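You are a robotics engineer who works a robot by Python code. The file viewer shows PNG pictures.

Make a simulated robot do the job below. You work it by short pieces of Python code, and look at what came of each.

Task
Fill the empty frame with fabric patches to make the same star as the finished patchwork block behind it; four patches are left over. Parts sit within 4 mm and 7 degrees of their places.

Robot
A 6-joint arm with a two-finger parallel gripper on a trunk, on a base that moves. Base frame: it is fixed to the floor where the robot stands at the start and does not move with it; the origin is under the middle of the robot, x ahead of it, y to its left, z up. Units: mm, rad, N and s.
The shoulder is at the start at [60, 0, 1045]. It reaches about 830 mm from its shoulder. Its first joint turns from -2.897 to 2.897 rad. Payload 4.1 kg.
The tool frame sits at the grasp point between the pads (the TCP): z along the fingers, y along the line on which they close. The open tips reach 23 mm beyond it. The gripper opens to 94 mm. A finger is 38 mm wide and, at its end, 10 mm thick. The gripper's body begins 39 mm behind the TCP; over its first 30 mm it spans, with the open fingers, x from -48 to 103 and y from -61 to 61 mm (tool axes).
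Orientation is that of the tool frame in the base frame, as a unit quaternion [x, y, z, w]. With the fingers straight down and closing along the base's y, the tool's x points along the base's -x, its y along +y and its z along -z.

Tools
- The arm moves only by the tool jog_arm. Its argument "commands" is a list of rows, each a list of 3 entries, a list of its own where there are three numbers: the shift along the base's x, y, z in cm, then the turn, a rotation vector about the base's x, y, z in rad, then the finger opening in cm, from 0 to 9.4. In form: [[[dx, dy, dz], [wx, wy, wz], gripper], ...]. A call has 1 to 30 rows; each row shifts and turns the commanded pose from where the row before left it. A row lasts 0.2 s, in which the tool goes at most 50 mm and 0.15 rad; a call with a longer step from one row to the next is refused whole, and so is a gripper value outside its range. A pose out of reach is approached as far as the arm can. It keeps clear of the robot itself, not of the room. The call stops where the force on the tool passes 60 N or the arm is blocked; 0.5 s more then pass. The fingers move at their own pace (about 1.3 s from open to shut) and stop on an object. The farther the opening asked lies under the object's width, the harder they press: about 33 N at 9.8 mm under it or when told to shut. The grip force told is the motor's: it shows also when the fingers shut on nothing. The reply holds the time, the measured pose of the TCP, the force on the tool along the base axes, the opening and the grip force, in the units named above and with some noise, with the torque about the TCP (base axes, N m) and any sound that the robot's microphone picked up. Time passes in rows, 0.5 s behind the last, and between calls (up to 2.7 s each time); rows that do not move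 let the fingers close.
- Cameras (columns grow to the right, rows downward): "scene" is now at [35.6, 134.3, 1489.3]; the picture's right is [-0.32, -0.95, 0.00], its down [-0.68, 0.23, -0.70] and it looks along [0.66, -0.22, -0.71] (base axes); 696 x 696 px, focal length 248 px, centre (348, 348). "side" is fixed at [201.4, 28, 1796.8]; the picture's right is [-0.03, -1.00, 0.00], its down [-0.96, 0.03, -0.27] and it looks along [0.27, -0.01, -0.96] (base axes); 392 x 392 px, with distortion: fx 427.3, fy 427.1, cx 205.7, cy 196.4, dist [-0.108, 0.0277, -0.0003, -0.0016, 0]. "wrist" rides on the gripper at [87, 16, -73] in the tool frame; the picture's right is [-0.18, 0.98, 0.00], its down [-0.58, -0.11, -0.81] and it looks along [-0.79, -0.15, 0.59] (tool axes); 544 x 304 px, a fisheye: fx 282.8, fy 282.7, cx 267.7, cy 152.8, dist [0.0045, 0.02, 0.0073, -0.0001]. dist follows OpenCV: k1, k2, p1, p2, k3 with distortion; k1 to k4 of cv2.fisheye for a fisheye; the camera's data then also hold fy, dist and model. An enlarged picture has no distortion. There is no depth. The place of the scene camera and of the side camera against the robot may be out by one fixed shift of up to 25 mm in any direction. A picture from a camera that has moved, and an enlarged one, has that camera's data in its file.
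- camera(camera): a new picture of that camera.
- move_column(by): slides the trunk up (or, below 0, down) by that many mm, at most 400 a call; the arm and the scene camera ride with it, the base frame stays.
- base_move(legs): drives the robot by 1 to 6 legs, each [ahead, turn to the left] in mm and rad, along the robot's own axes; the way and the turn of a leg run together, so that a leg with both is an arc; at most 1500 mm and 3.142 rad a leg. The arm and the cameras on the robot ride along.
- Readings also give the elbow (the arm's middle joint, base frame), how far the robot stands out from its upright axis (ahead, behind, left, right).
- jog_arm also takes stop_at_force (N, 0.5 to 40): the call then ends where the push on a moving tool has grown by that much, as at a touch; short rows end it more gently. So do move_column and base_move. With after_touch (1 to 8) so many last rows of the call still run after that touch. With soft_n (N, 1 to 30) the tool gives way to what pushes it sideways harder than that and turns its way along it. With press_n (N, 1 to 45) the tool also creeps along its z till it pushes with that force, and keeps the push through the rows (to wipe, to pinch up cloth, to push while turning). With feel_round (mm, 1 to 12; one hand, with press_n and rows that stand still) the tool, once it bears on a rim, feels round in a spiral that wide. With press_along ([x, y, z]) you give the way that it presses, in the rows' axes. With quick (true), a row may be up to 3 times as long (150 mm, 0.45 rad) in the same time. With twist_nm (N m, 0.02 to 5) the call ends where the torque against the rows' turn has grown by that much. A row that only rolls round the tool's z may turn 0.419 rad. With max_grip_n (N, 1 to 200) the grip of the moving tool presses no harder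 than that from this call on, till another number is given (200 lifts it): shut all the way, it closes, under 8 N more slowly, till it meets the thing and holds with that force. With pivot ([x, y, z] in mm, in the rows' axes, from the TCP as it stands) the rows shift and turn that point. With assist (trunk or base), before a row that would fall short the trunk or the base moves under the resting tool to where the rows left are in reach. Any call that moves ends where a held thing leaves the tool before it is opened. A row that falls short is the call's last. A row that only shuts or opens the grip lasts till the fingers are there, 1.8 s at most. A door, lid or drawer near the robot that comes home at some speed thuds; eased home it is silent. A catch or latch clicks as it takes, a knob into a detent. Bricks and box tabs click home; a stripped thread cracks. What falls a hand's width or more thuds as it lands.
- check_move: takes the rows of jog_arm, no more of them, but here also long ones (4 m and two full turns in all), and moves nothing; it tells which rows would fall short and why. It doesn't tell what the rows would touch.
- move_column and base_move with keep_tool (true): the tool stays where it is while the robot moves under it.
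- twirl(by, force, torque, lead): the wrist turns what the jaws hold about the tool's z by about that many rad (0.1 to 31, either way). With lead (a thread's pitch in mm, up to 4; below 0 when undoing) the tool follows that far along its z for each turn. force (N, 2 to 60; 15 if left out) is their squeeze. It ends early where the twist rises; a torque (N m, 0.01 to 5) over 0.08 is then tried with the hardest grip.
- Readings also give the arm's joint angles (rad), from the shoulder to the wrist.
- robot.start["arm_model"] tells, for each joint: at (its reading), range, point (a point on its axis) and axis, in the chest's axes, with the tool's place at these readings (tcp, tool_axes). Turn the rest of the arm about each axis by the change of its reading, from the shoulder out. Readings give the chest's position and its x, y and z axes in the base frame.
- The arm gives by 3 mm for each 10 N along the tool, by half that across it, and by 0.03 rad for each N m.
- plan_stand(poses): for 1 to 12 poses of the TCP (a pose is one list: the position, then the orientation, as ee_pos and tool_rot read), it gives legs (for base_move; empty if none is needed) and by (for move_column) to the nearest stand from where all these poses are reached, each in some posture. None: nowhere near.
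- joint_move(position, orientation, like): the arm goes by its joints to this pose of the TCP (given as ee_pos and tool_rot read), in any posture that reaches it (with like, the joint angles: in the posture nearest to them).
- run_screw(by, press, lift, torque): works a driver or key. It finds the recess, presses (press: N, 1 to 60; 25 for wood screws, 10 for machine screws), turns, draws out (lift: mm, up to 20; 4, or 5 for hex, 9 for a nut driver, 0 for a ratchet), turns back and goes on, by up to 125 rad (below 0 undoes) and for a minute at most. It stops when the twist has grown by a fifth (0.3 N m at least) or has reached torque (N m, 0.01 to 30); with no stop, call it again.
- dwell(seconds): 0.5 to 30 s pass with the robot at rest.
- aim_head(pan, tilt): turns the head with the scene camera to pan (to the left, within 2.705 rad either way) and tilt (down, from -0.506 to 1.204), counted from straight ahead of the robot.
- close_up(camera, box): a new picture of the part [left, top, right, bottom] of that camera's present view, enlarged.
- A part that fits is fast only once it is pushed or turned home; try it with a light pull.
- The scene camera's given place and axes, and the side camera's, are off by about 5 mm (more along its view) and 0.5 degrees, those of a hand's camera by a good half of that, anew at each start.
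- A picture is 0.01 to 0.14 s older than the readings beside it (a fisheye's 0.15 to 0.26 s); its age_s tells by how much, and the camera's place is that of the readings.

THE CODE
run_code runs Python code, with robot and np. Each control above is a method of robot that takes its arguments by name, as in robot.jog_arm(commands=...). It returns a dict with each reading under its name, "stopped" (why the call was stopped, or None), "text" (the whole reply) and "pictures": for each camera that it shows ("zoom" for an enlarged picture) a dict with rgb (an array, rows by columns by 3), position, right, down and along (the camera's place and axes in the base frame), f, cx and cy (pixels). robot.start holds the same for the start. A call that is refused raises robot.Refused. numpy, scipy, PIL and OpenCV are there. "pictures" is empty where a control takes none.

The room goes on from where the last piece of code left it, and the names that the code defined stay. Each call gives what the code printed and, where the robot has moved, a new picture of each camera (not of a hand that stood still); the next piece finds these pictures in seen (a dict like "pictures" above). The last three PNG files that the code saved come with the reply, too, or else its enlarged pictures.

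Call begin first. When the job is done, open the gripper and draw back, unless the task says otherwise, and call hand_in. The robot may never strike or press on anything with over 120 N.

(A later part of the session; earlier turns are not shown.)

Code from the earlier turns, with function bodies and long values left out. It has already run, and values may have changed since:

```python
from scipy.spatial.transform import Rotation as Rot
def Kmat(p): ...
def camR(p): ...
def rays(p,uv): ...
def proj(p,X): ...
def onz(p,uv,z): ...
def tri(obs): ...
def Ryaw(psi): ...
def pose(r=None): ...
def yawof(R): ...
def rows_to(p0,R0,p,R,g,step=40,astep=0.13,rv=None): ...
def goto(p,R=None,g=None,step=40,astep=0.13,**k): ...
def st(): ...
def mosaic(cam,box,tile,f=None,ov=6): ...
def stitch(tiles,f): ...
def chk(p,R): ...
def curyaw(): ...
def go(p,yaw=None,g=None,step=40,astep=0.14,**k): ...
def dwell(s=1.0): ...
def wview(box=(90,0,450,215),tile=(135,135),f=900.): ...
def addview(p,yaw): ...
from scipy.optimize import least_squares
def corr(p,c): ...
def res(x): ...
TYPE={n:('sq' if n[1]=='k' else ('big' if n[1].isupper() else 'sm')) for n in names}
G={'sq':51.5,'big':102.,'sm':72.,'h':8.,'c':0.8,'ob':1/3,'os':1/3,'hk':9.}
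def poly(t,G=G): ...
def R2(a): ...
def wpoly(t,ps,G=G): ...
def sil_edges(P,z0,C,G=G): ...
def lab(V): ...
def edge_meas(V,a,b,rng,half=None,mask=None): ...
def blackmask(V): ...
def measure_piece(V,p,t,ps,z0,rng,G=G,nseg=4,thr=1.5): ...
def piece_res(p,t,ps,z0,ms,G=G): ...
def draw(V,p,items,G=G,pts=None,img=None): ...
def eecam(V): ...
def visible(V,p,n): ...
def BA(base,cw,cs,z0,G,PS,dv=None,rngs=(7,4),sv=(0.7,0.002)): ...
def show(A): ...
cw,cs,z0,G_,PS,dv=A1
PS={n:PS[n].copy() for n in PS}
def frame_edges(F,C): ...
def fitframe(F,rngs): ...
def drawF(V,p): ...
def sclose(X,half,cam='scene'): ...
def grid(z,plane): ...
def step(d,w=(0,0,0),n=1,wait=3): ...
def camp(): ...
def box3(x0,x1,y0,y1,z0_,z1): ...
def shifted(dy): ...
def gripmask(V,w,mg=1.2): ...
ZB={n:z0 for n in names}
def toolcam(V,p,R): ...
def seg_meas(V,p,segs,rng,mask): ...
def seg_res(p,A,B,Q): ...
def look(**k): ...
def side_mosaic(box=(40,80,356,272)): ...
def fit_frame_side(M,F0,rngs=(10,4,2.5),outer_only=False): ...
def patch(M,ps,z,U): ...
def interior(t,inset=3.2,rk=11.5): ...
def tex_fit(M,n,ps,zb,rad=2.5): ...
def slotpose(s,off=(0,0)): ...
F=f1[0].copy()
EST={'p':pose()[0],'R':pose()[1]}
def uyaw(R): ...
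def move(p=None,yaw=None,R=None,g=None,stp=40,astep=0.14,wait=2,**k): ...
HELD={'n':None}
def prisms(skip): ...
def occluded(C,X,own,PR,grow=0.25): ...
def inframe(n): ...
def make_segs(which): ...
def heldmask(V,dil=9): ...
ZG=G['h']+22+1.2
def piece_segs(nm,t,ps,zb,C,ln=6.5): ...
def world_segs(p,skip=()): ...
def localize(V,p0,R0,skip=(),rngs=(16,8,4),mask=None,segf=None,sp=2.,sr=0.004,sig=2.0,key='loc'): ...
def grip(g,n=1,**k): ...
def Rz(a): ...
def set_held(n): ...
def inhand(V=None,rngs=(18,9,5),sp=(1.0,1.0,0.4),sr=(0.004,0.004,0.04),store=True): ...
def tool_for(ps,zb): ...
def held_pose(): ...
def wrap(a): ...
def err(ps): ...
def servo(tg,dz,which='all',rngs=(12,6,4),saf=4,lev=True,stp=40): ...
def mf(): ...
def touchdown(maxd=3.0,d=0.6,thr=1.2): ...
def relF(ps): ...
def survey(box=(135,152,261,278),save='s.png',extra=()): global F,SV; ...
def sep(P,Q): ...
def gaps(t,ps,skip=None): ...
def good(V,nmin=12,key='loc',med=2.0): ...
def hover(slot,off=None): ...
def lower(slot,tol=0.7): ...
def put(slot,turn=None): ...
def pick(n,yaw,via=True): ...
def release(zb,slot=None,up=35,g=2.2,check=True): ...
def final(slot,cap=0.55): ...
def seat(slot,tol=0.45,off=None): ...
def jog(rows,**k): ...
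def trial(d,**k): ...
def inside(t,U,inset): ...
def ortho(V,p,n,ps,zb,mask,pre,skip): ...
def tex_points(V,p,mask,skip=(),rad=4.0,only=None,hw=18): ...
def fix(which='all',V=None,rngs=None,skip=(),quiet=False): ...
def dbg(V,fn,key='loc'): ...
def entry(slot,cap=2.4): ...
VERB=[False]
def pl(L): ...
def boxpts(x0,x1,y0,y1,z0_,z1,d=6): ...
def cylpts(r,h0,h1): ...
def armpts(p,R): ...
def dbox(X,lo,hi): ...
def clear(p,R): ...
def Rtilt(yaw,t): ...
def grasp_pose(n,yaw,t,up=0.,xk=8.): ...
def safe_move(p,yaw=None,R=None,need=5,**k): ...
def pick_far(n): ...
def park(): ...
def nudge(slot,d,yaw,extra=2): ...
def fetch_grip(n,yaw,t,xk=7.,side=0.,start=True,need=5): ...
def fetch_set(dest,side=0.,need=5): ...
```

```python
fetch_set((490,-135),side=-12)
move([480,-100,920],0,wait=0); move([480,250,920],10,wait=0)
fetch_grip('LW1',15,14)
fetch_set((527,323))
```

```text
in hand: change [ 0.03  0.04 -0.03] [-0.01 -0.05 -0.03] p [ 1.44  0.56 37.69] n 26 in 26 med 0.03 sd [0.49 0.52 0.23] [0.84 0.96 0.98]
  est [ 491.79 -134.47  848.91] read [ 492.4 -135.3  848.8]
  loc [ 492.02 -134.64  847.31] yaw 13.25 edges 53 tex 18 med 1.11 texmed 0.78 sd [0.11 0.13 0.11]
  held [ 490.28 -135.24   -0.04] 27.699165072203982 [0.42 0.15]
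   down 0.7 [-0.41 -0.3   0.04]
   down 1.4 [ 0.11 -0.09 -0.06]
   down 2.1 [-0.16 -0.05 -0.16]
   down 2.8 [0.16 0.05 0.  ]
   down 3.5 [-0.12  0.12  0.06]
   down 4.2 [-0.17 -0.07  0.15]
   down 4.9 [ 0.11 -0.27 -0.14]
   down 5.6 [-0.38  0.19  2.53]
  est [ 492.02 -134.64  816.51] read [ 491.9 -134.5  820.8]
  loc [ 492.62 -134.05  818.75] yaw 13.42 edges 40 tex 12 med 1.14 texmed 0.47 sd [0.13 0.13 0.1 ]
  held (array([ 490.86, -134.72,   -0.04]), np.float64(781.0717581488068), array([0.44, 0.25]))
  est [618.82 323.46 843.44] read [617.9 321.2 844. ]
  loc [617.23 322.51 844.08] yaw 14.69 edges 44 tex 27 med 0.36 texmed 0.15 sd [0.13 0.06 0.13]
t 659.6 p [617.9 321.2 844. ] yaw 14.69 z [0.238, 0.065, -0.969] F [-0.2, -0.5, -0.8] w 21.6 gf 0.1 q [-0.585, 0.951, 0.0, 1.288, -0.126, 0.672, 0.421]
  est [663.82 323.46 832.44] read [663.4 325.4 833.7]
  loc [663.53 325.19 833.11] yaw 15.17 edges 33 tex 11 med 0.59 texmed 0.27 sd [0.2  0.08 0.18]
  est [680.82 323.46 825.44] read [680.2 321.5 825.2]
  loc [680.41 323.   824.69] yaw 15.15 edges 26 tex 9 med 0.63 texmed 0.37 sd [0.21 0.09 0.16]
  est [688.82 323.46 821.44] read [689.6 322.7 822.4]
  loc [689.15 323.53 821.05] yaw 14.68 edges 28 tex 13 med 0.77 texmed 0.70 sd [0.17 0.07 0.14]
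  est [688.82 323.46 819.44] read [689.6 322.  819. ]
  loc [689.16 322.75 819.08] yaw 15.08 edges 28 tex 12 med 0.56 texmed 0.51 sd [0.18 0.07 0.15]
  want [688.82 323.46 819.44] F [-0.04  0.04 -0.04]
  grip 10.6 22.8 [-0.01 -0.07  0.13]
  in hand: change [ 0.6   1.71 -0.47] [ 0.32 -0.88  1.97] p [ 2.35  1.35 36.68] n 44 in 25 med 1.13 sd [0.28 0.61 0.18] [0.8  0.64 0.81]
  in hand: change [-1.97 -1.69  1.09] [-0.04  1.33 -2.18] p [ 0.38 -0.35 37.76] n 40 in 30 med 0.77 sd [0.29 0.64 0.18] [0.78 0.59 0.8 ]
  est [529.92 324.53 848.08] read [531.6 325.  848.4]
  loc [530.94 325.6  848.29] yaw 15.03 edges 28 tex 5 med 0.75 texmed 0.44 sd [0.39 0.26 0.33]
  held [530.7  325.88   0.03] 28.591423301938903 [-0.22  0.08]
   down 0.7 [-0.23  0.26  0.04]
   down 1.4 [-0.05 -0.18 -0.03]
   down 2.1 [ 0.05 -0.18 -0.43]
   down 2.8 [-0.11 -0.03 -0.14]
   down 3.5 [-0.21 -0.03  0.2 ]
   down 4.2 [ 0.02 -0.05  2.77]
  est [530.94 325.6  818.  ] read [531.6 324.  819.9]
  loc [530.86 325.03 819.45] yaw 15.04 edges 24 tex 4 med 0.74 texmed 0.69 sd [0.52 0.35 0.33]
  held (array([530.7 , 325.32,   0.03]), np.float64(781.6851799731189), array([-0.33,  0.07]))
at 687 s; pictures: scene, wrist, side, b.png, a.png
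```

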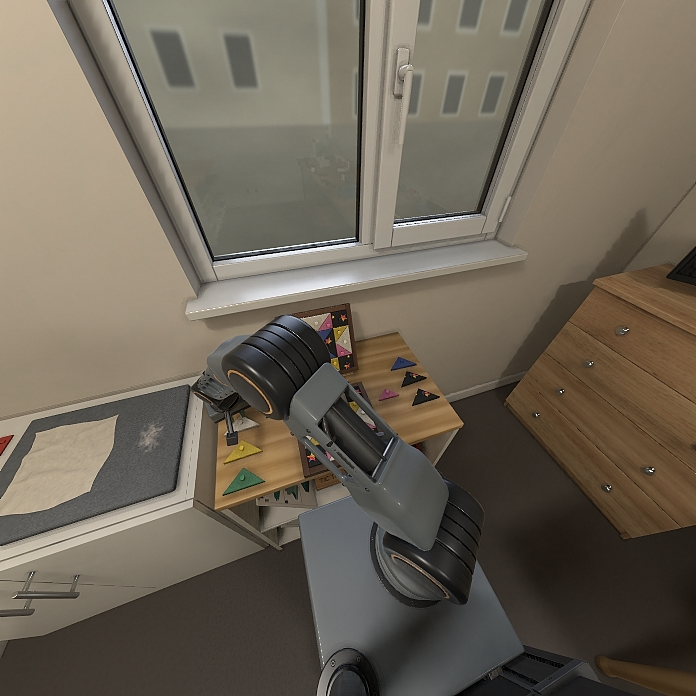

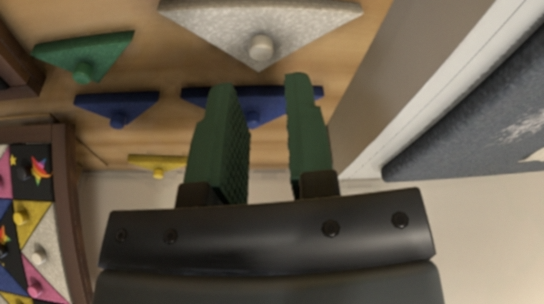

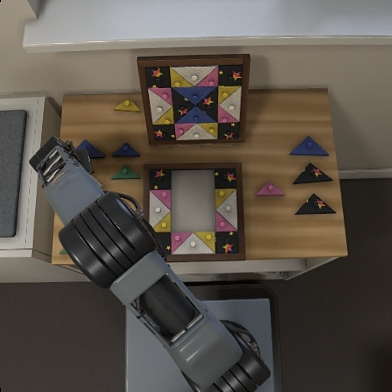

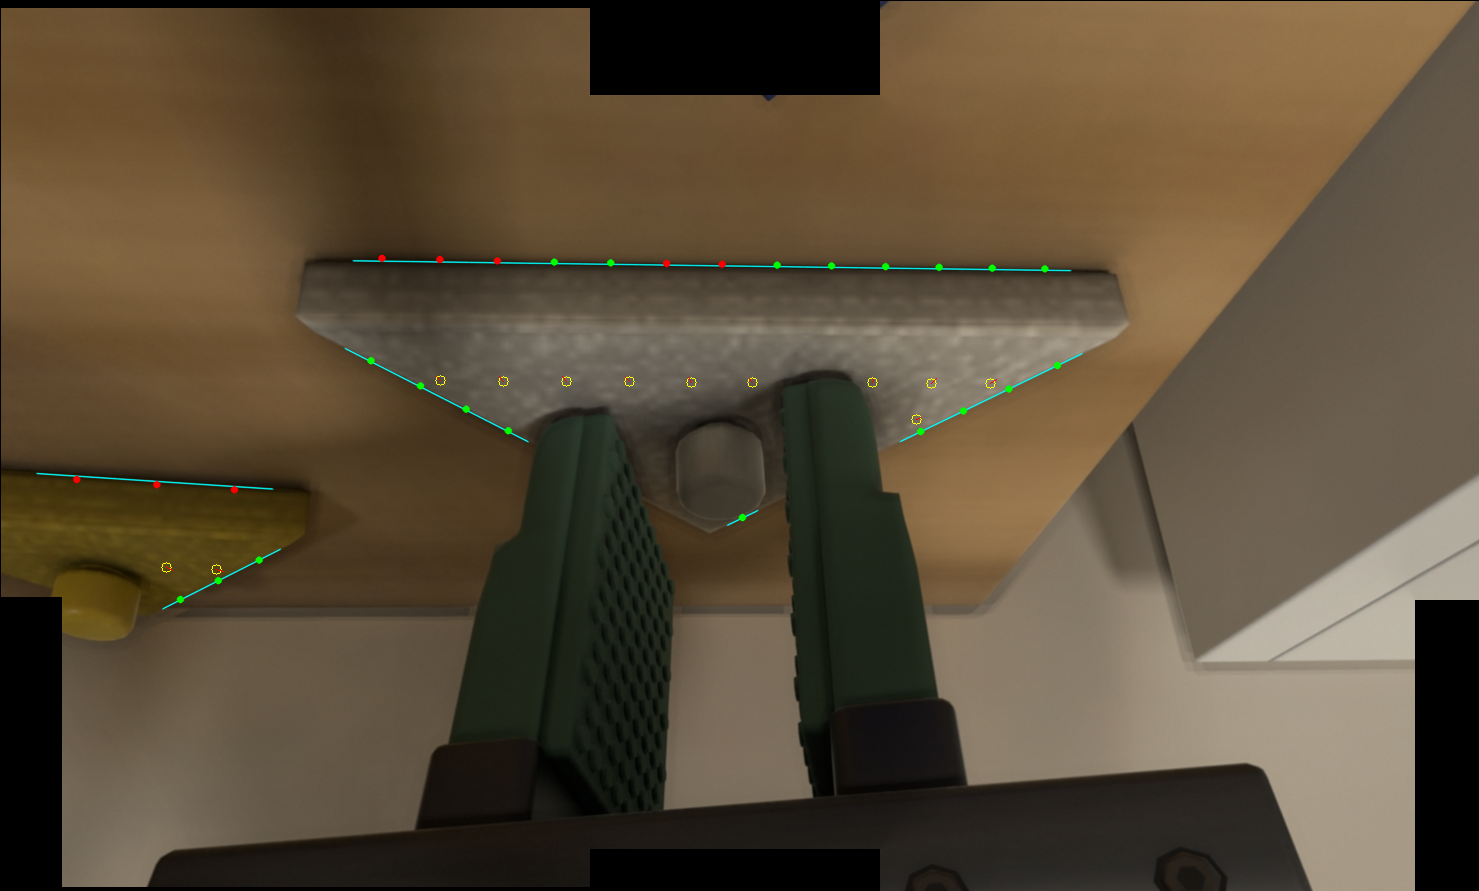

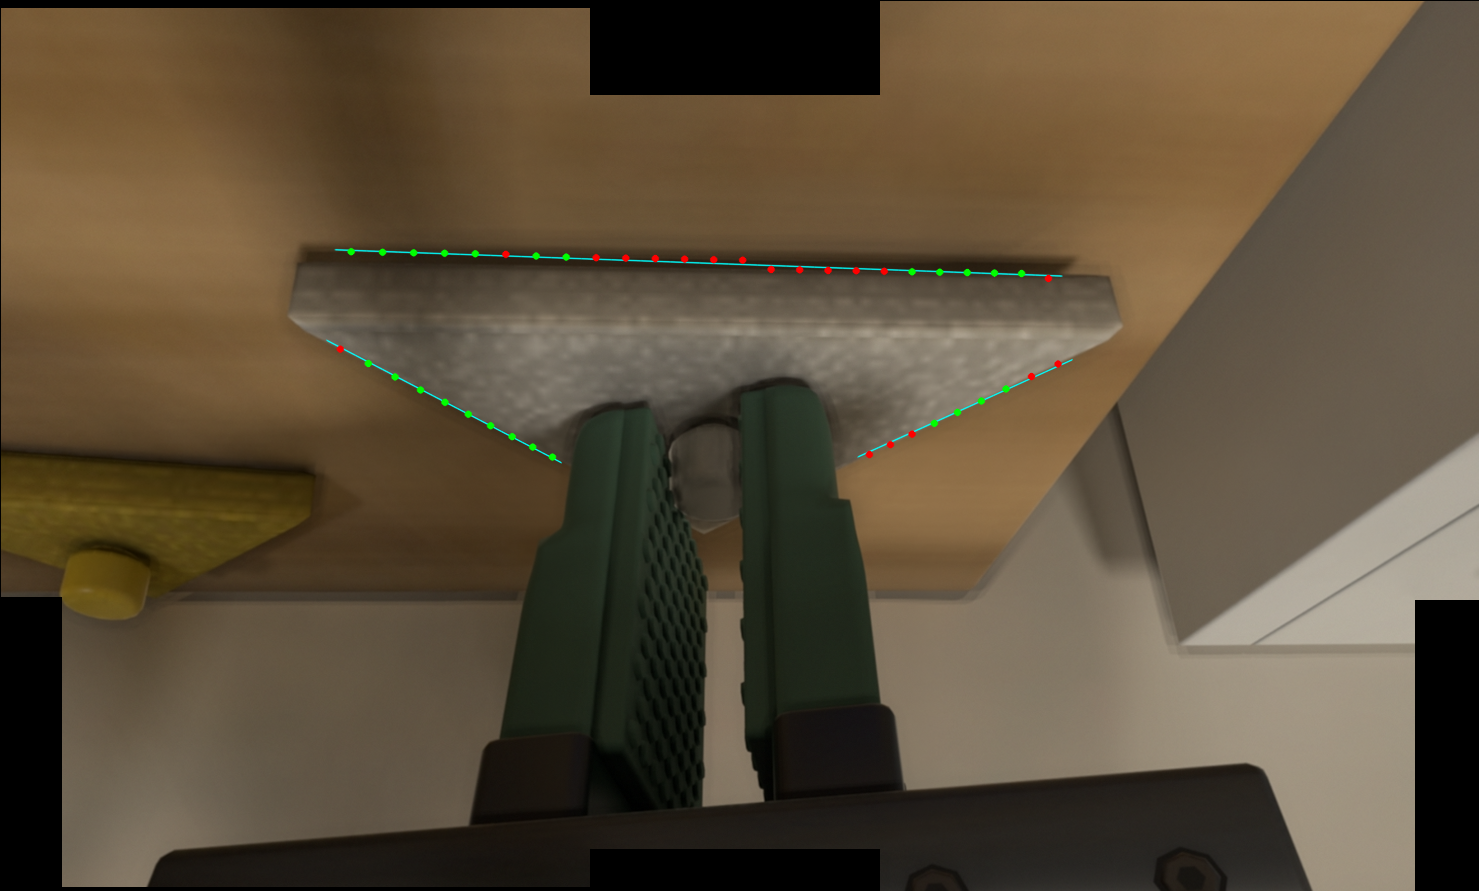

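```python
for t in (16,18,20):
    for yaw in (-8,-4,0):
        for xk in (6,8):
            p,R=grasp_pose('Ly1',yaw,t,0,xk); print(t,yaw,xk,round(1+(17.5-xk)*np.sin(np.radians(t)),1),clear(p,R)[1:],clear(p+[-8,1.5,6],R)[1],clear(p+[-25,8,13],R)[1])
```

```text
16 -8 6 4.2 ({'body-wall': 7, 'body-block': 14}, 620) {'body-block': 14, 'body-wall': 15} {'body-block': 18, 'wrist-sill': 23}
16 -8 8 3.6 ({'body-wall': 5, 'fingers-wall': 13}, 621) {'body-wall': 13, 'body-block': 14} {'body-block': 18, 'wrist-sill': 22}
16 -4 6 4.2 ({'body-wall': 8, 'body-block': 12}, 618) {'body-block': 13, 'body-wall': 16} {'body-block': 18, 'wrist-sill': 23}
16 -4 8 3.6 ({'body-wall': 6, 'body-block': 12}, 620) {'body-block': 13, 'body-wall': 14} {'body-block': 18, 'wrist-sill': 22}
16 0 6 4.2 ({'body-wall': 9, 'body-block': 10}, 617) {'body-block': 11, 'wrist-block': 16} {'body-block': 18, 'wrist-sill': 24}
16 0 8 3.6 ({'body-wall': 7, 'body-block': 10}, 619) {'body-block': 11, 'body-wall': 15} {'body-block': 18, 'wrist-sill': 22}
18 -8 6 4.6 ({'body-wall': 10, 'body-block': 14}, 614) {'body-block': 14, 'body-wall': 18} {'body-block': 18, 'wrist-sill': 29}
18 -8 8 3.9 ({'body-wall': 8, 'fingers-wall': 13}, 616) {'body-block': 14, 'body-wall': 16} {'body-block': 18, 'wrist-sill': 28}
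18 -4 6 4.6 ({'body-wall': 11, 'body-block': 12}, 612) {'body-block': 13, 'body-wall': 19} {'body-block': 18, 'flange-block': 29}
18 -4 8 3.9 ({'body-wall': 9, 'body-block': 12}, 614) {'body-block': 13, 'body-wall': 17} {'body-block': 18, 'wrist-sill': 28}
18 0 6 4.6 ({'body-block': 10, 'body-wall': 12}, 611) {'body-block': 11, 'wrist-block': 18} {'body-block': 18, 'flange-block': 27}
18 0 8 3.9 ({'body-block': 10, 'body-wall': 10}, 612) {'body-block': 11, 'wrist-block': 17} {'body-block': 18, 'flange-block': 27}
20 -8 6 4.9 ({'body-wall': 12, 'body-block': 14}, 608) {'body-block': 14, 'body-wall': 20} {'body-block': 19, 'flange-block': 32}
20 -8 8 4.2 ({'body-wall': 10, 'fingers-wall': 13}, 610) {'body-block': 14, 'body-wall': 18} {'body-block': 18, 'flange-block': 32}
20 -4 6 4.9 ({'body-block': 12, 'body-wall': 13}, 606) {'body-block': 13, 'body-wall': 21} {'body-block': 18, 'flange-block': 30}
20 -4 8 4.2 ({'body-wall': 11, 'body-block': 12}, 608) {'body-block': 13, 'body-wall': 19} {'body-block': 18, 'flange-block': 29}
20 0 6 4.9 ({'body-block': 10, 'body-wall': 15}, 605) {'body-block': 11, 'wrist-block': 20} {'body-block': 18, 'flange-block': 27}
20 0 8 4.2 ({'body-block': 10, 'body-wall': 13}, 606) {'body-block': 11, 'wrist-block': 20} {'body-block': 18, 'flange-block': 27}
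at 687 s; pictures: none, as the robot has not moved
```

```python
move(EST['p']+[-20,0,25],wait=0)
fetch_grip('Ly1',-4,18,xk=8,side=10)
```

```text
est [661.43 227.33 844.19] read [660.1 226.9 843.1]
  loc [660.56 227.99 843.26] yaw -4.01 edges 3 tex 1 med 0.69 texmed 0.50 sd [0.63 0.41 0.5 ]
t 690.6 p [660.1 226.9 843.1] yaw -4.02 z [0.307, -0.027, -0.951] F [0.6, -0.7, -0.2] w 22.0 gf 0.1 q [-0.435, 0.925, 0.0, 1.356, -0.271, 0.604, 0.707]
  est [706.43 225.33 833.19] read [707.4 223.7 832.9]
  loc [706.97 224.51 833.11] yaw -4.11 edges 9 tex 0 med 0.13 texmed -1.00 sd [0.8  1.   0.62]
  est [723.43 218.83 826.19] read [723.4 218.  827.7]
  loc [723.61 218.68 827.  ] yaw -4.11 edges 11 tex 0 med 0.14 texmed -1.00 sd [0.67 0.52 0.54]
  est [731.43 217.33 822.19] read [730.8 216.4 822.2]
  loc [730.78 217.41 821.61] yaw -3.92 edges 11 tex 0 med 0.08 texmed -1.00 sd [0.65 0.52 0.53]
  est [731.43 217.33 820.19] read [732.8 217.1 820.3]
  loc [732.13 217.33 820.02] yaw -3.92 edges 11 tex 0 med 0.14 texmed -1.00 sd [0.63 0.49 0.51]
  want [731.43 217.33 820.19] F [0.23 0.   0.06]
  grip 10.7 23.5 [-0.04  0.17  0.21]
  in hand: change [0.58 0.14 0.11] [-0.03 -0.26  0.32] p [ 2.08  0.25 38.2 ] n 26 in 26 med 0.04 sd [0.49 0.51 0.23] [0.84 0.96 1.01]
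at 700 s; pictures: scene, wrist, side, b.png, a.png
```

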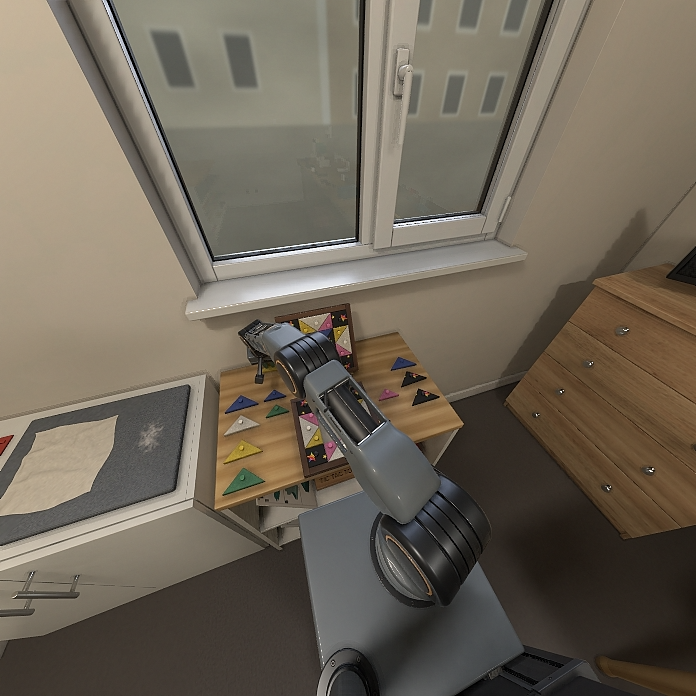

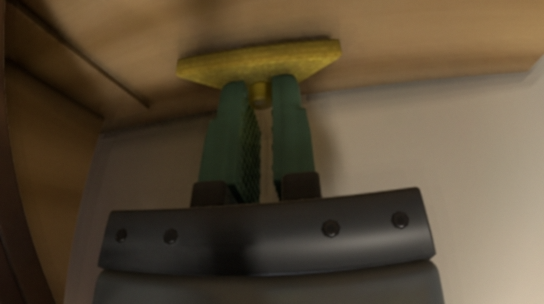

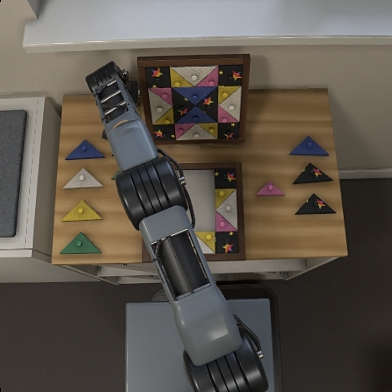

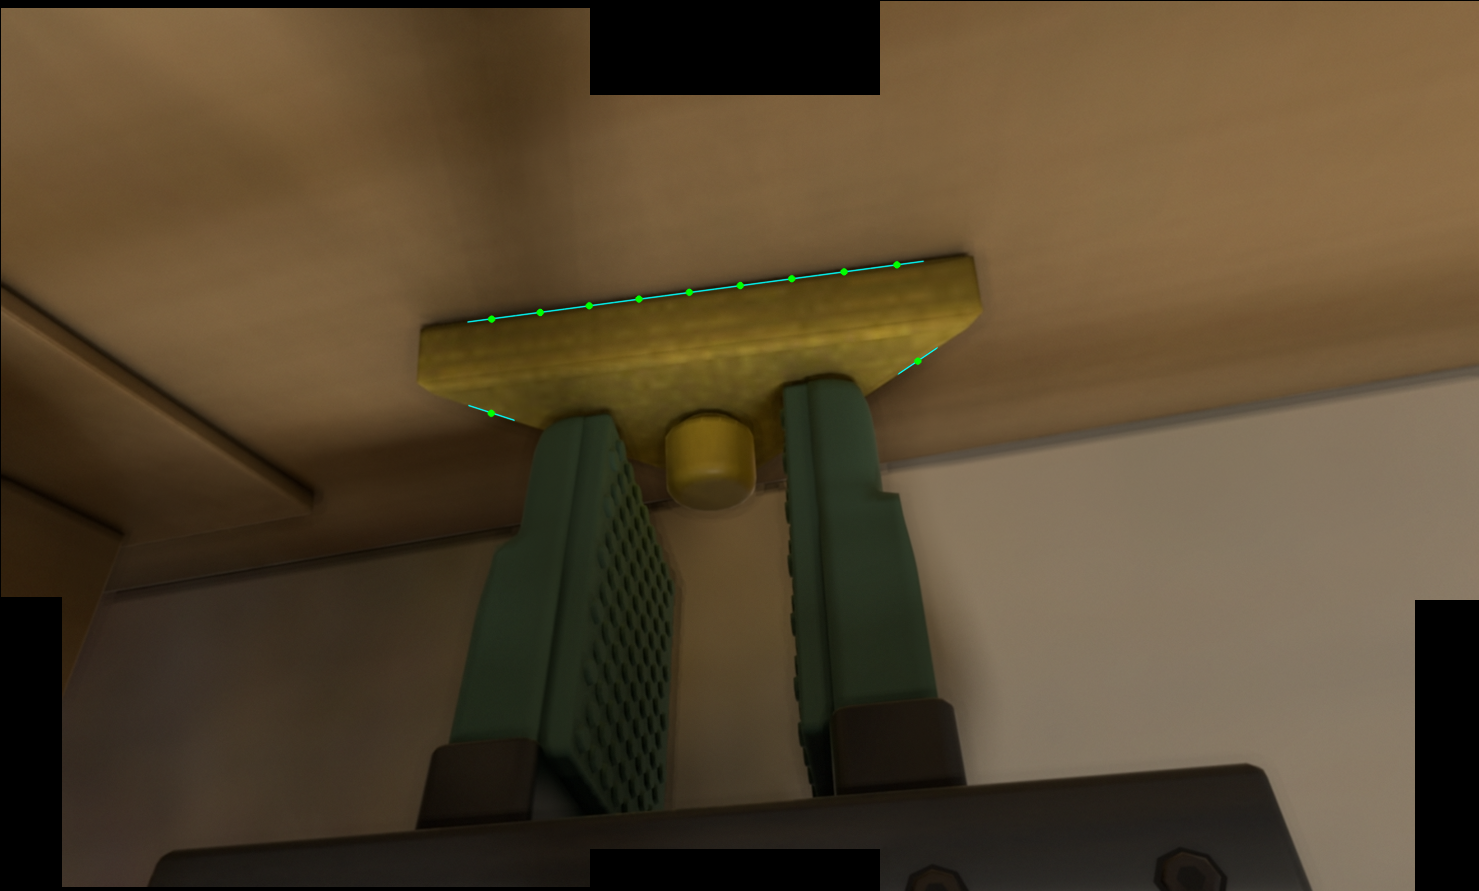

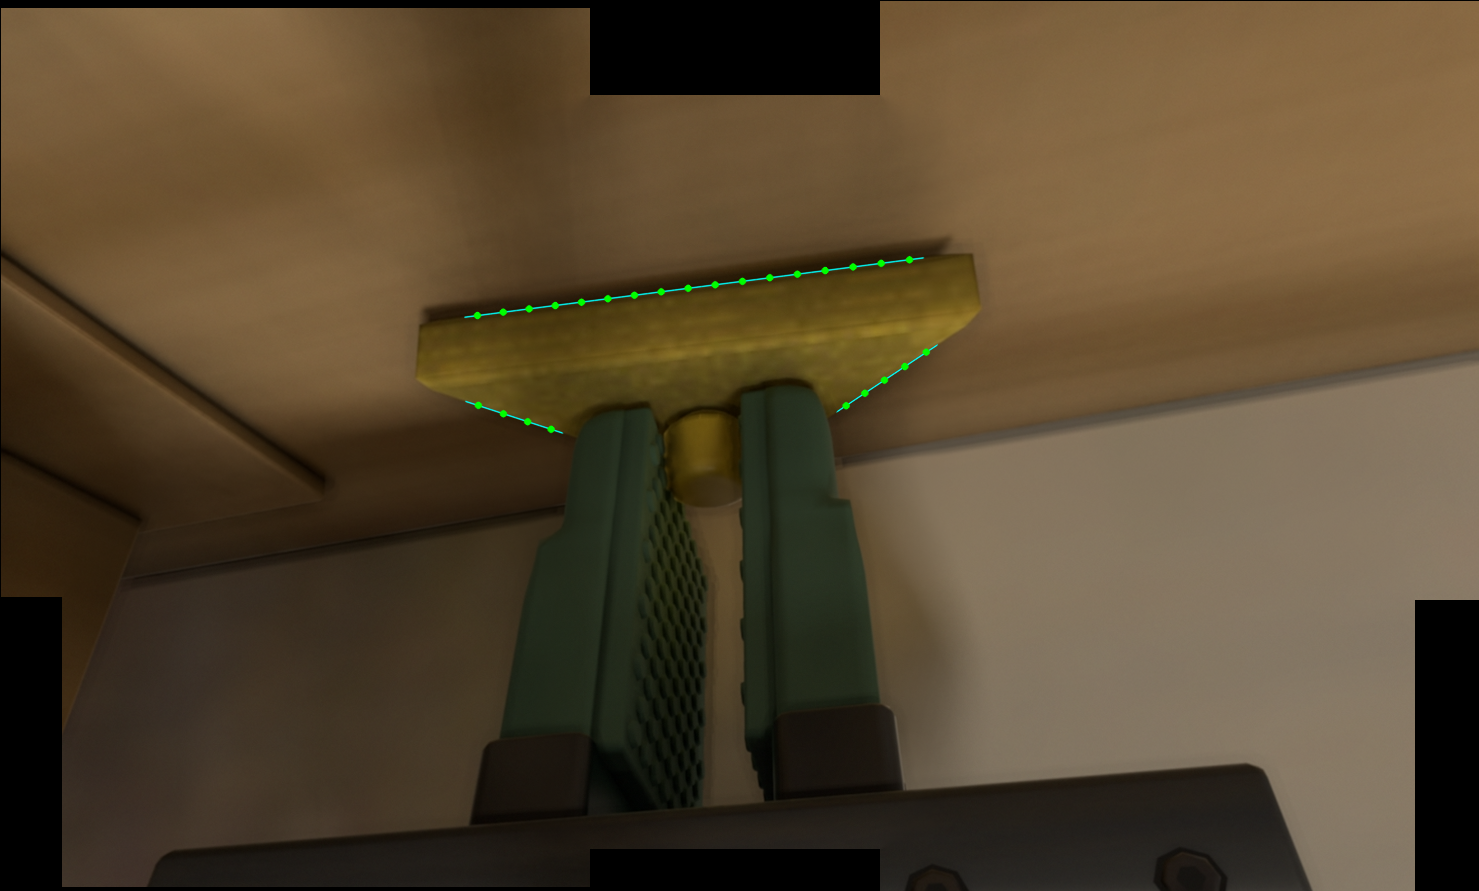

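```python
fetch_set((478,226),side=9)
move(EST['p']+[0,0,40],0,wait=0); park(); VERB[0]=False
survey(box=(40,80,356,272),extra=['RB','Rp1','LW1','Ly1','LB','RK1','RK2','LY','LG','Lb_s','Lg_s'])
```

```text
in hand: change [ 0.11  0.01 -0.05] [ 0.   -0.03  0.04] p [ 2.19  0.26 38.15] n 26 in 26 med 0.09 sd [0.49 0.51 0.23] [0.84 0.96 1.02]
  est [480.27 225.96 849.02] read [479.7 227.  850. ]
  loc [478.64 228.08 850.  ] yaw -4.01 edges 49 tex 40 med 0.60 texmed 0.40 sd [0.07 0.11 0.06]
  held [476.35 228.2   -0.12] 29.92165906890625 [ 0.13 -0.16]
   down 0.7 [0.13 0.1  0.1 ]
   down 1.4 [-0.01  0.04 -0.21]
   down 2.1 [ 0.04 -0.34  1.22]
  est [478.64 228.08 820.47] read [478.9 226.1 819.8]
  loc [478.84 226.87 819.89] yaw -3.98 edges 43 tex 34 med 0.80 texmed 0.48 sd [0.06 0.09 0.06]
  held (array([476.53, 226.98,  -0.12]), np.float64(781.7479962541936), array([ 0.15, -0.16]))
frame [440.02  52.57] -0.62 moved [-0.12 -0.04] -0.03 24 0.51
  kFR Rk1 ncc 0.99 moved [-0.06 -0.08  0.09] off target [ 0.36 -0.25  0.17] off nominal 0.7
  kNR Rk2 ncc 0.99 moved [ 0.05  0.01 -0.06] off target [-0.24  0.48  0.07] off nominal 0.5
  kNL Lk2 ncc 0.99 moved [ 0.08  0.05 -0.  ] off target [-0.35  0.76 -0.01] off nominal 1.1
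  wN RW2 ncc 0.98 moved [0.06 0.06 0.01] off target [-0.86  0.76 -0.  ] off nominal 1.4
  pN Rp4 ncc 0.97 moved [0.05 0.07 0.02] off target [-0.63  0.19 -0.02] off nominal 1.4
  yN Ly3 ncc 0.97 moved [0.05 0.   0.  ] off target [ 0.1   2.05 -0.38] off nominal 1.8
  wR RW1 ncc 0.92 moved [-0.03 -0.06 -0.06] off target [-0.36 -0.32 -0.03] off nominal 0.8
  pR Rp3 ncc 0.93 moved [ 0.02  0.03 -0.01] off target [-0.6  -0.27  0.02] off nominal 1.3
  yR Ly2 ncc 0.94 moved [-0.04 -0.09 -0.02] off target [-0.26 -0.56  0.15] off nominal 1.2
  kFL Lk1 ncc 0.98 moved [-0.14 -0.05 -0.11] off target [0.45 0.38 0.1 ] off nominal 0.9
  wL LW2 ncc 0.95 moved [-0.07 -0.01 -0.07] off target [-0.36  0.9  -0.22] off nominal 1.3
  pL Rp2 ncc 0.90 moved [-0.07 -0.03  0.08] off target [0.04 0.93 0.21] off nominal 1.6
  yL Ry ncc 0.87 moved [ 0.01  0.05 -0.07] off target [ 0.71  0.65 -0.18] off nominal 1.4
  RB ncc 0.91 moved [-0.92 -0.74  0.26]
  Rp1 ncc 0.75 moved [-0.32 -1.11  0.42]
  LW1 ncc 0.95 moved [-0.88 -1.24 -0.17]
  Ly1 ncc 0.84 moved [-0.07 -0.08  0.25]
  LB ncc 0.98 moved [-0.   -0.    0.01]
  RK1 ncc 1.00 moved [-0.   -0.    0.01]
  RK2 ncc 1.00 moved [ 0.   -0.    0.01]
  LY ncc 1.00 moved [0. 0. 0.]
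  LG ncc 0.99 moved [ 0. -0.  0.]
  Lb_s ncc 0.97 moved [ 0.01 -0.01  0.  ]
  Lg_s ncc 0.99 moved [-0.01 -0.01 -0.02]
at 722 s; pictures: scene, wrist, side, s.png
```

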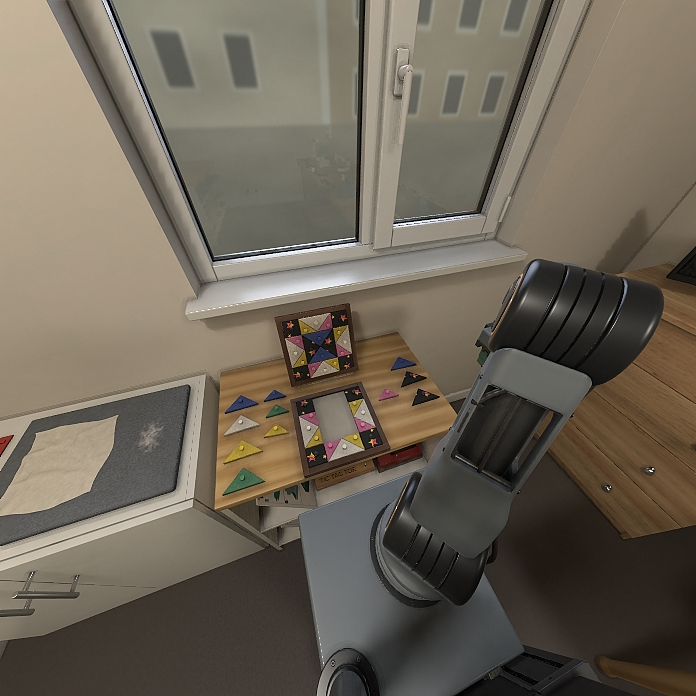

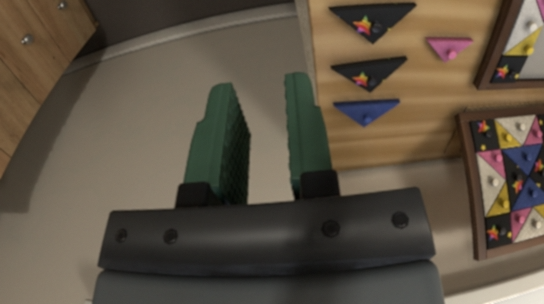

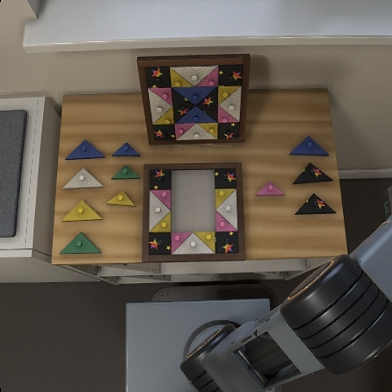

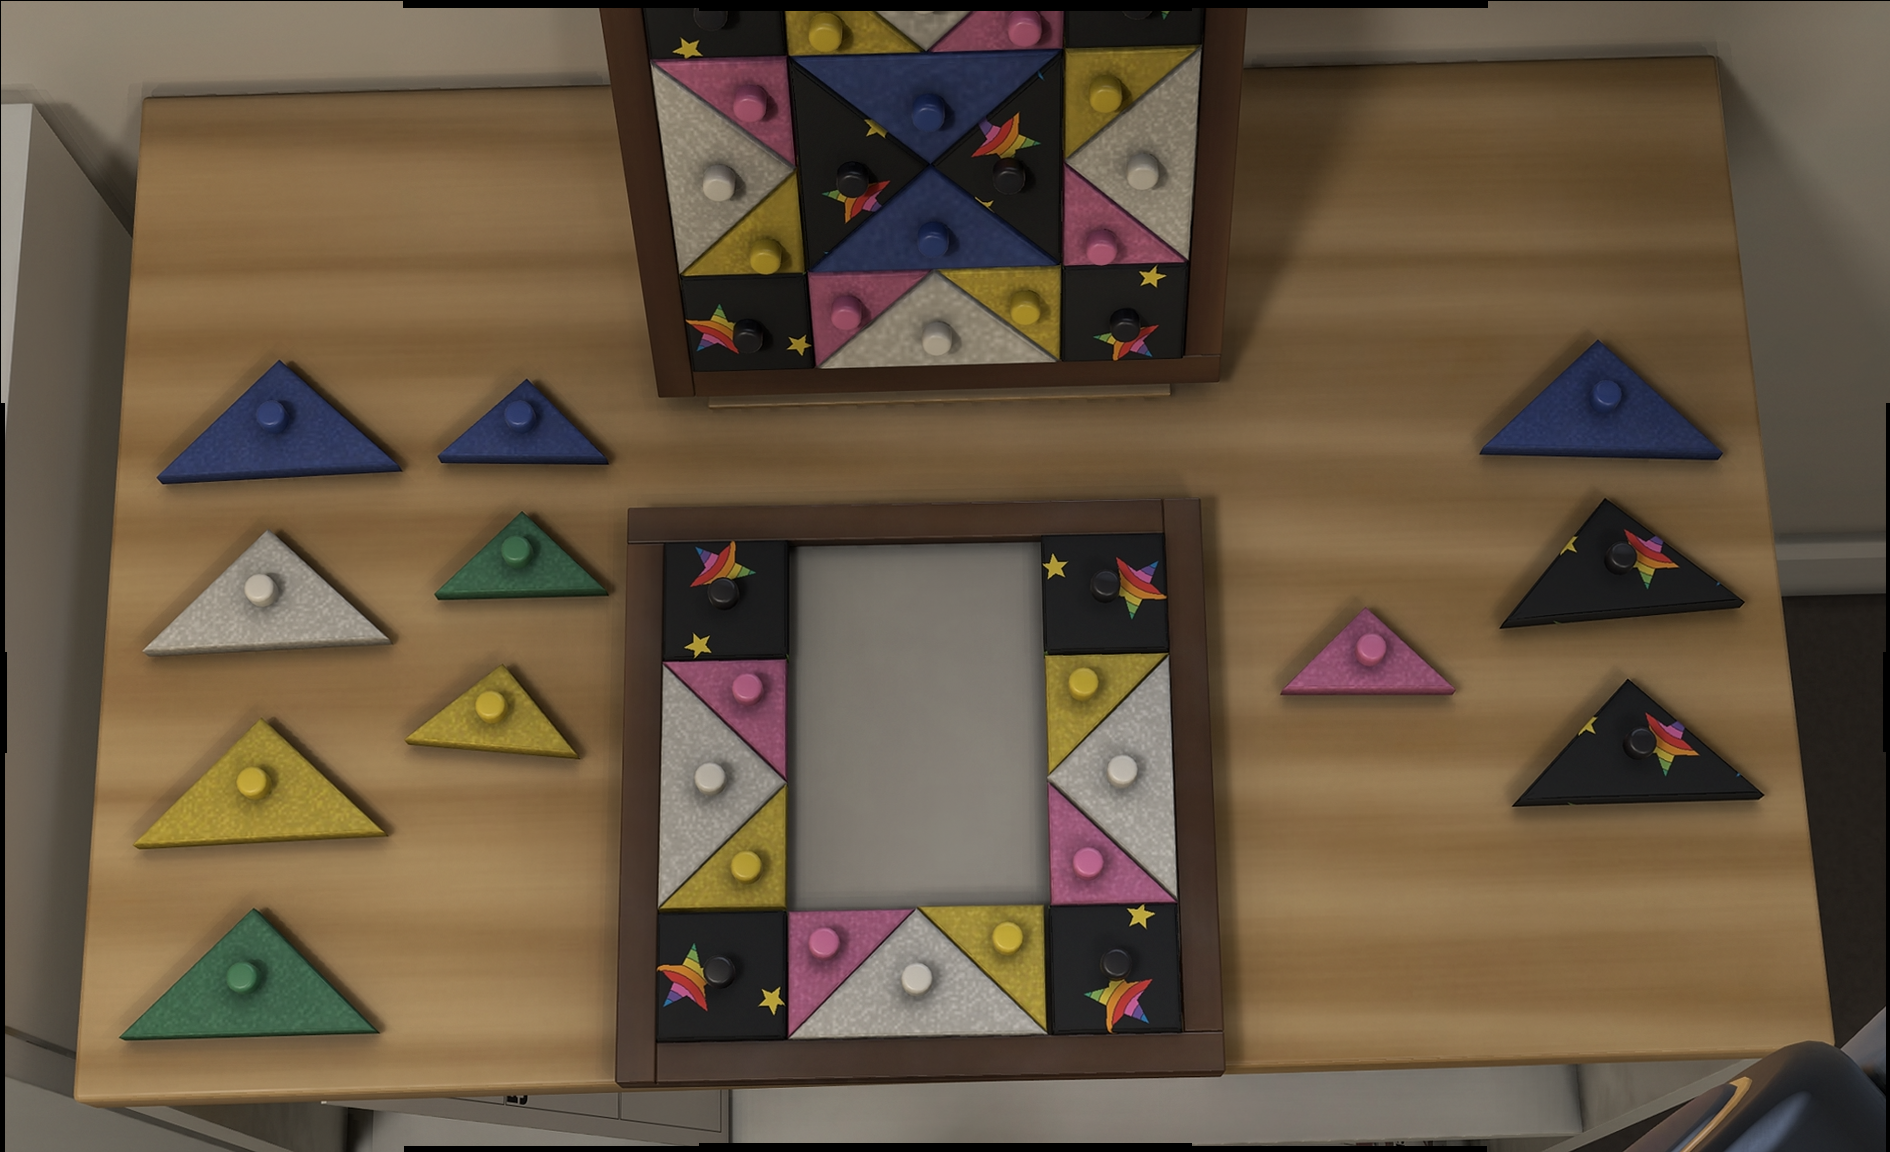

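```python
def inhand(V=None,rngs=(18,9,5),sp=(1.0,1.0,0.4),sr=(0.004,0.004,0.04),store=True):
    V=wview() if V is None else V; n=HELD['n']; t=TYPE[n]; keep=(PS[n],ZB[n]); PS[n]=np.zeros(3); ZB[n]=0.
    try:
        oc=np.array([[np.cos(a),np.sin(a)] for a in np.arange(8)*np.pi/4])*7
        mask=gripmask(V,V['w'],0.6)|blackmask(V); p0,R0=HELD['p'],HELD['R']; x=np.zeros(6)
        cam=lambda x: toolcam(V,p0+x[:3],Rot.from_rotvec(x[3:])*R0); rob=lambda r,c: np.sign(r)*c*np.sqrt(np.log1p((r/c)**2))
        for it,rng in enumerate(rngs):
            p=cam(x); TP=tex_points(V,p,mask,(),3.0 if it==0 else 2.0,only=[n])
            s=piece_segs('H',t,np.zeros(3),0.,p['position'],ln=3.5)
            o=occluded(p['position'],np.array([(y[1]+y[2])/2 for y in s]),np.array(['H']*len(s)),[('knob',oc,G['h'],G['h']+G['hk'])])
            M=seg_meas(V,p,[y for y,k in zip(s,o) if not k],rng,mask) if not(it==0 and len(TP)>=5) else []
            if M: A,B,Q=[np.array([m[k] for m in M]) for k in (1,2,3)]
            if TP: X=np.array([y[1] for y in TP]);U=np.array([y[2] for y in TP])
            def parts(x):
                c=cam(x); return (seg_res(c,A,B,Q) if M else np.zeros(0)),((proj(c,X)-U).ravel() if TP else np.zeros(0))
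            def res(x):
                a,b=parts(x); return np.r_[rob(a,max(1.5,rng/3))/2.0,rob(b,max(2,rng/3))/1.5,x[:3]/np.array(sp),x[3:]/np.array(sr)]
            sol=least_squares(res,x,x_scale=[1,1,1,.005,.005,.005]); x=sol.x
    finally: PS[n],ZB[n]=keep
    a,b=parts(x); L=V['hand']=dict(p=p0+x[:3],R=Rot.from_rotvec(x[3:])*R0,M=M,r=np.r_[a,b],cam=cam(x),x=x,TP=TP,tr=b.reshape(-1,2))
    print('  in hand: change',x[:3],np.degrees(x[3:]),'p',L['p'],'edges',len(M),'%.2f'%np.median(abs(a)),'tex',len(TP),'%.2f'%(np.median(abs(b)) if TP else -1))
    if store: HELD['p'],HELD['R']=L['p'],L['R']
    return V
for s_,y in (('wF',134),('yF',141),('pF',-133)): print(s_,clear(np.r_[slotpose(s_)[:2],F[5]+ZG],Ryaw(np.radians(y))))
move([450,-50,950],0,wait=0); move([480,250,920],-20,wait=0)
pick('LW1',-45); put('wF',turn=180); park(); survey()
```

```text
wF (np.float64(35.78183971076232), {'camera-block': 36, 'body-block': 52}, 421)
yF (np.float64(41.20781205947816), {'camera-block': 41, 'body-block': 67}, 413)
pF (np.float64(27.704485928738038), {'camera-block': 28, 'body-block': 66}, 403)
  grip 10.9 16.8 [ 0.16 -0.02  0.48]
  before grip:  in hand: change [-0.09 -0.06 -0.04] [-0.04 -0.    0.14] p [-0.41 -0.9  34.4 ] edges 26 1.36 tex 6 0.49
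  in hand: change [ 1.09  0.74 -0.59] [-0.3   0.04 -0.07] p [ 0.77 -0.11 33.85] edges 39 0.36 tex 5 1.58
entry wF [-1.75  0.  ] clearance 2.09
  err [-0.5  -1.87 -0.19] over floor 33.38 tilt [0.26 0.18]
  F [0.26, -0.21, -0.14]
  err [ 0.7   0.11 -0.22] over floor 14.10 tilt [0.26 0.19]
  F [-0.05, -0.1, -0.11]
  err [0.73 0.11 0.25] over floor 13.06 tilt [0.17 0.24]
  F [-0.17, -0.11, -0.13]
  err [-0.55 -0.48  0.24] over floor 12.94 tilt [0.17 0.23]
  clearance now 1.70
  F [-0.17  0.07 -0.2 ]
  err [-1.19 -1.2   0.26] over floor 8.41 tilt [0.18 0.24]
  F [-0.22, -0.01, -0.12]
  err [-0.25  0.65 -0.19] over floor 0.89 tilt [0.18 0.27]
final offset [0. 0.]
  F [-0.03, -0.02, -0.11]
  err [-0.1   0.16 -0.19] over floor 0.89 tilt [0.19 0.27]
STOPPED stopped in row 2: the force on the tool changed by as much as was asked; the commanded pose now lies on the row's line, as far along as the tool got
  F None
  err [ 0.3   0.2  -0.18] over floor 0.31 tilt [0.18 0.27]
  gaps {'frame': 0.13, 'kFR': 2.22, 'kFL': 2.19} F [ 0.1 -1.   1.2]
frame [440.14  52.61] -0.60 moved [0.12 0.04] 0.02 24 0.50
  kFR Rk1 ncc 0.99 moved [ 0.07  0.08 -0.1 ] off target [ 0.27 -0.25  0.05] off nominal 0.6
  kNR Rk2 ncc 0.99 moved [-0.05 -0.01  0.06] off target [-0.44  0.45  0.11] off nominal 0.7
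  kNL Lk2 ncc 0.99 moved [-0.08 -0.05  0.  ] off target [-0.51  0.7  -0.03] off nominal 1.2
  wN RW2 ncc 0.98 moved [-0.06 -0.06 -0.  ] off target [-1.04  0.69 -0.03] off nominal 1.5
  pN Rp4 ncc 0.97 moved [-0.05 -0.07 -0.03] off target [-0.78  0.1  -0.07] off nominal 1.5
  yN Ly3 ncc 0.97 moved [-0.05 -0.01 -0.03] off target [-0.08  2.02 -0.44] off nominal 1.9
  wR RW1 ncc 0.92 moved [0.03 0.05 0.06] off target [-0.48 -0.31  0.01] off nominal 0.8
  pR Rp3 ncc 0.93 moved [-0.01 -0.03  0.03] off target [-0.76 -0.33  0.03] off nominal 1.5
  yR Ly2 ncc 0.94 moved [0.04 0.09 0.02] off target [-0.37 -0.53  0.15] off nominal 1.2
  kFL Lk1 ncc 0.98 moved [0.14 0.05 0.12] off target [0.5  0.35 0.2 ] off nominal 0.9
  wL LW2 ncc 0.95 moved [0.07 0.01 0.07] off target [-0.37  0.87 -0.17] off nominal 1.3
  pL Rp2 ncc 0.89 moved [ 0.07  0.03 -0.08] off target [0.02 0.91 0.11] off nominal 1.6
  yL Ry ncc 0.87 moved [-0.01 -0.04  0.05] off target [ 0.61  0.58 -0.15] off nominal 1.3
  wF LW1 ncc 0.90 moved [ 0.23  0.66 -0.2 ] off target [ 0.41  0.79 -0.41] off nominal 1.1
at 757 s; pictures: scene, wrist, side, a.png, b.png, s.png
```

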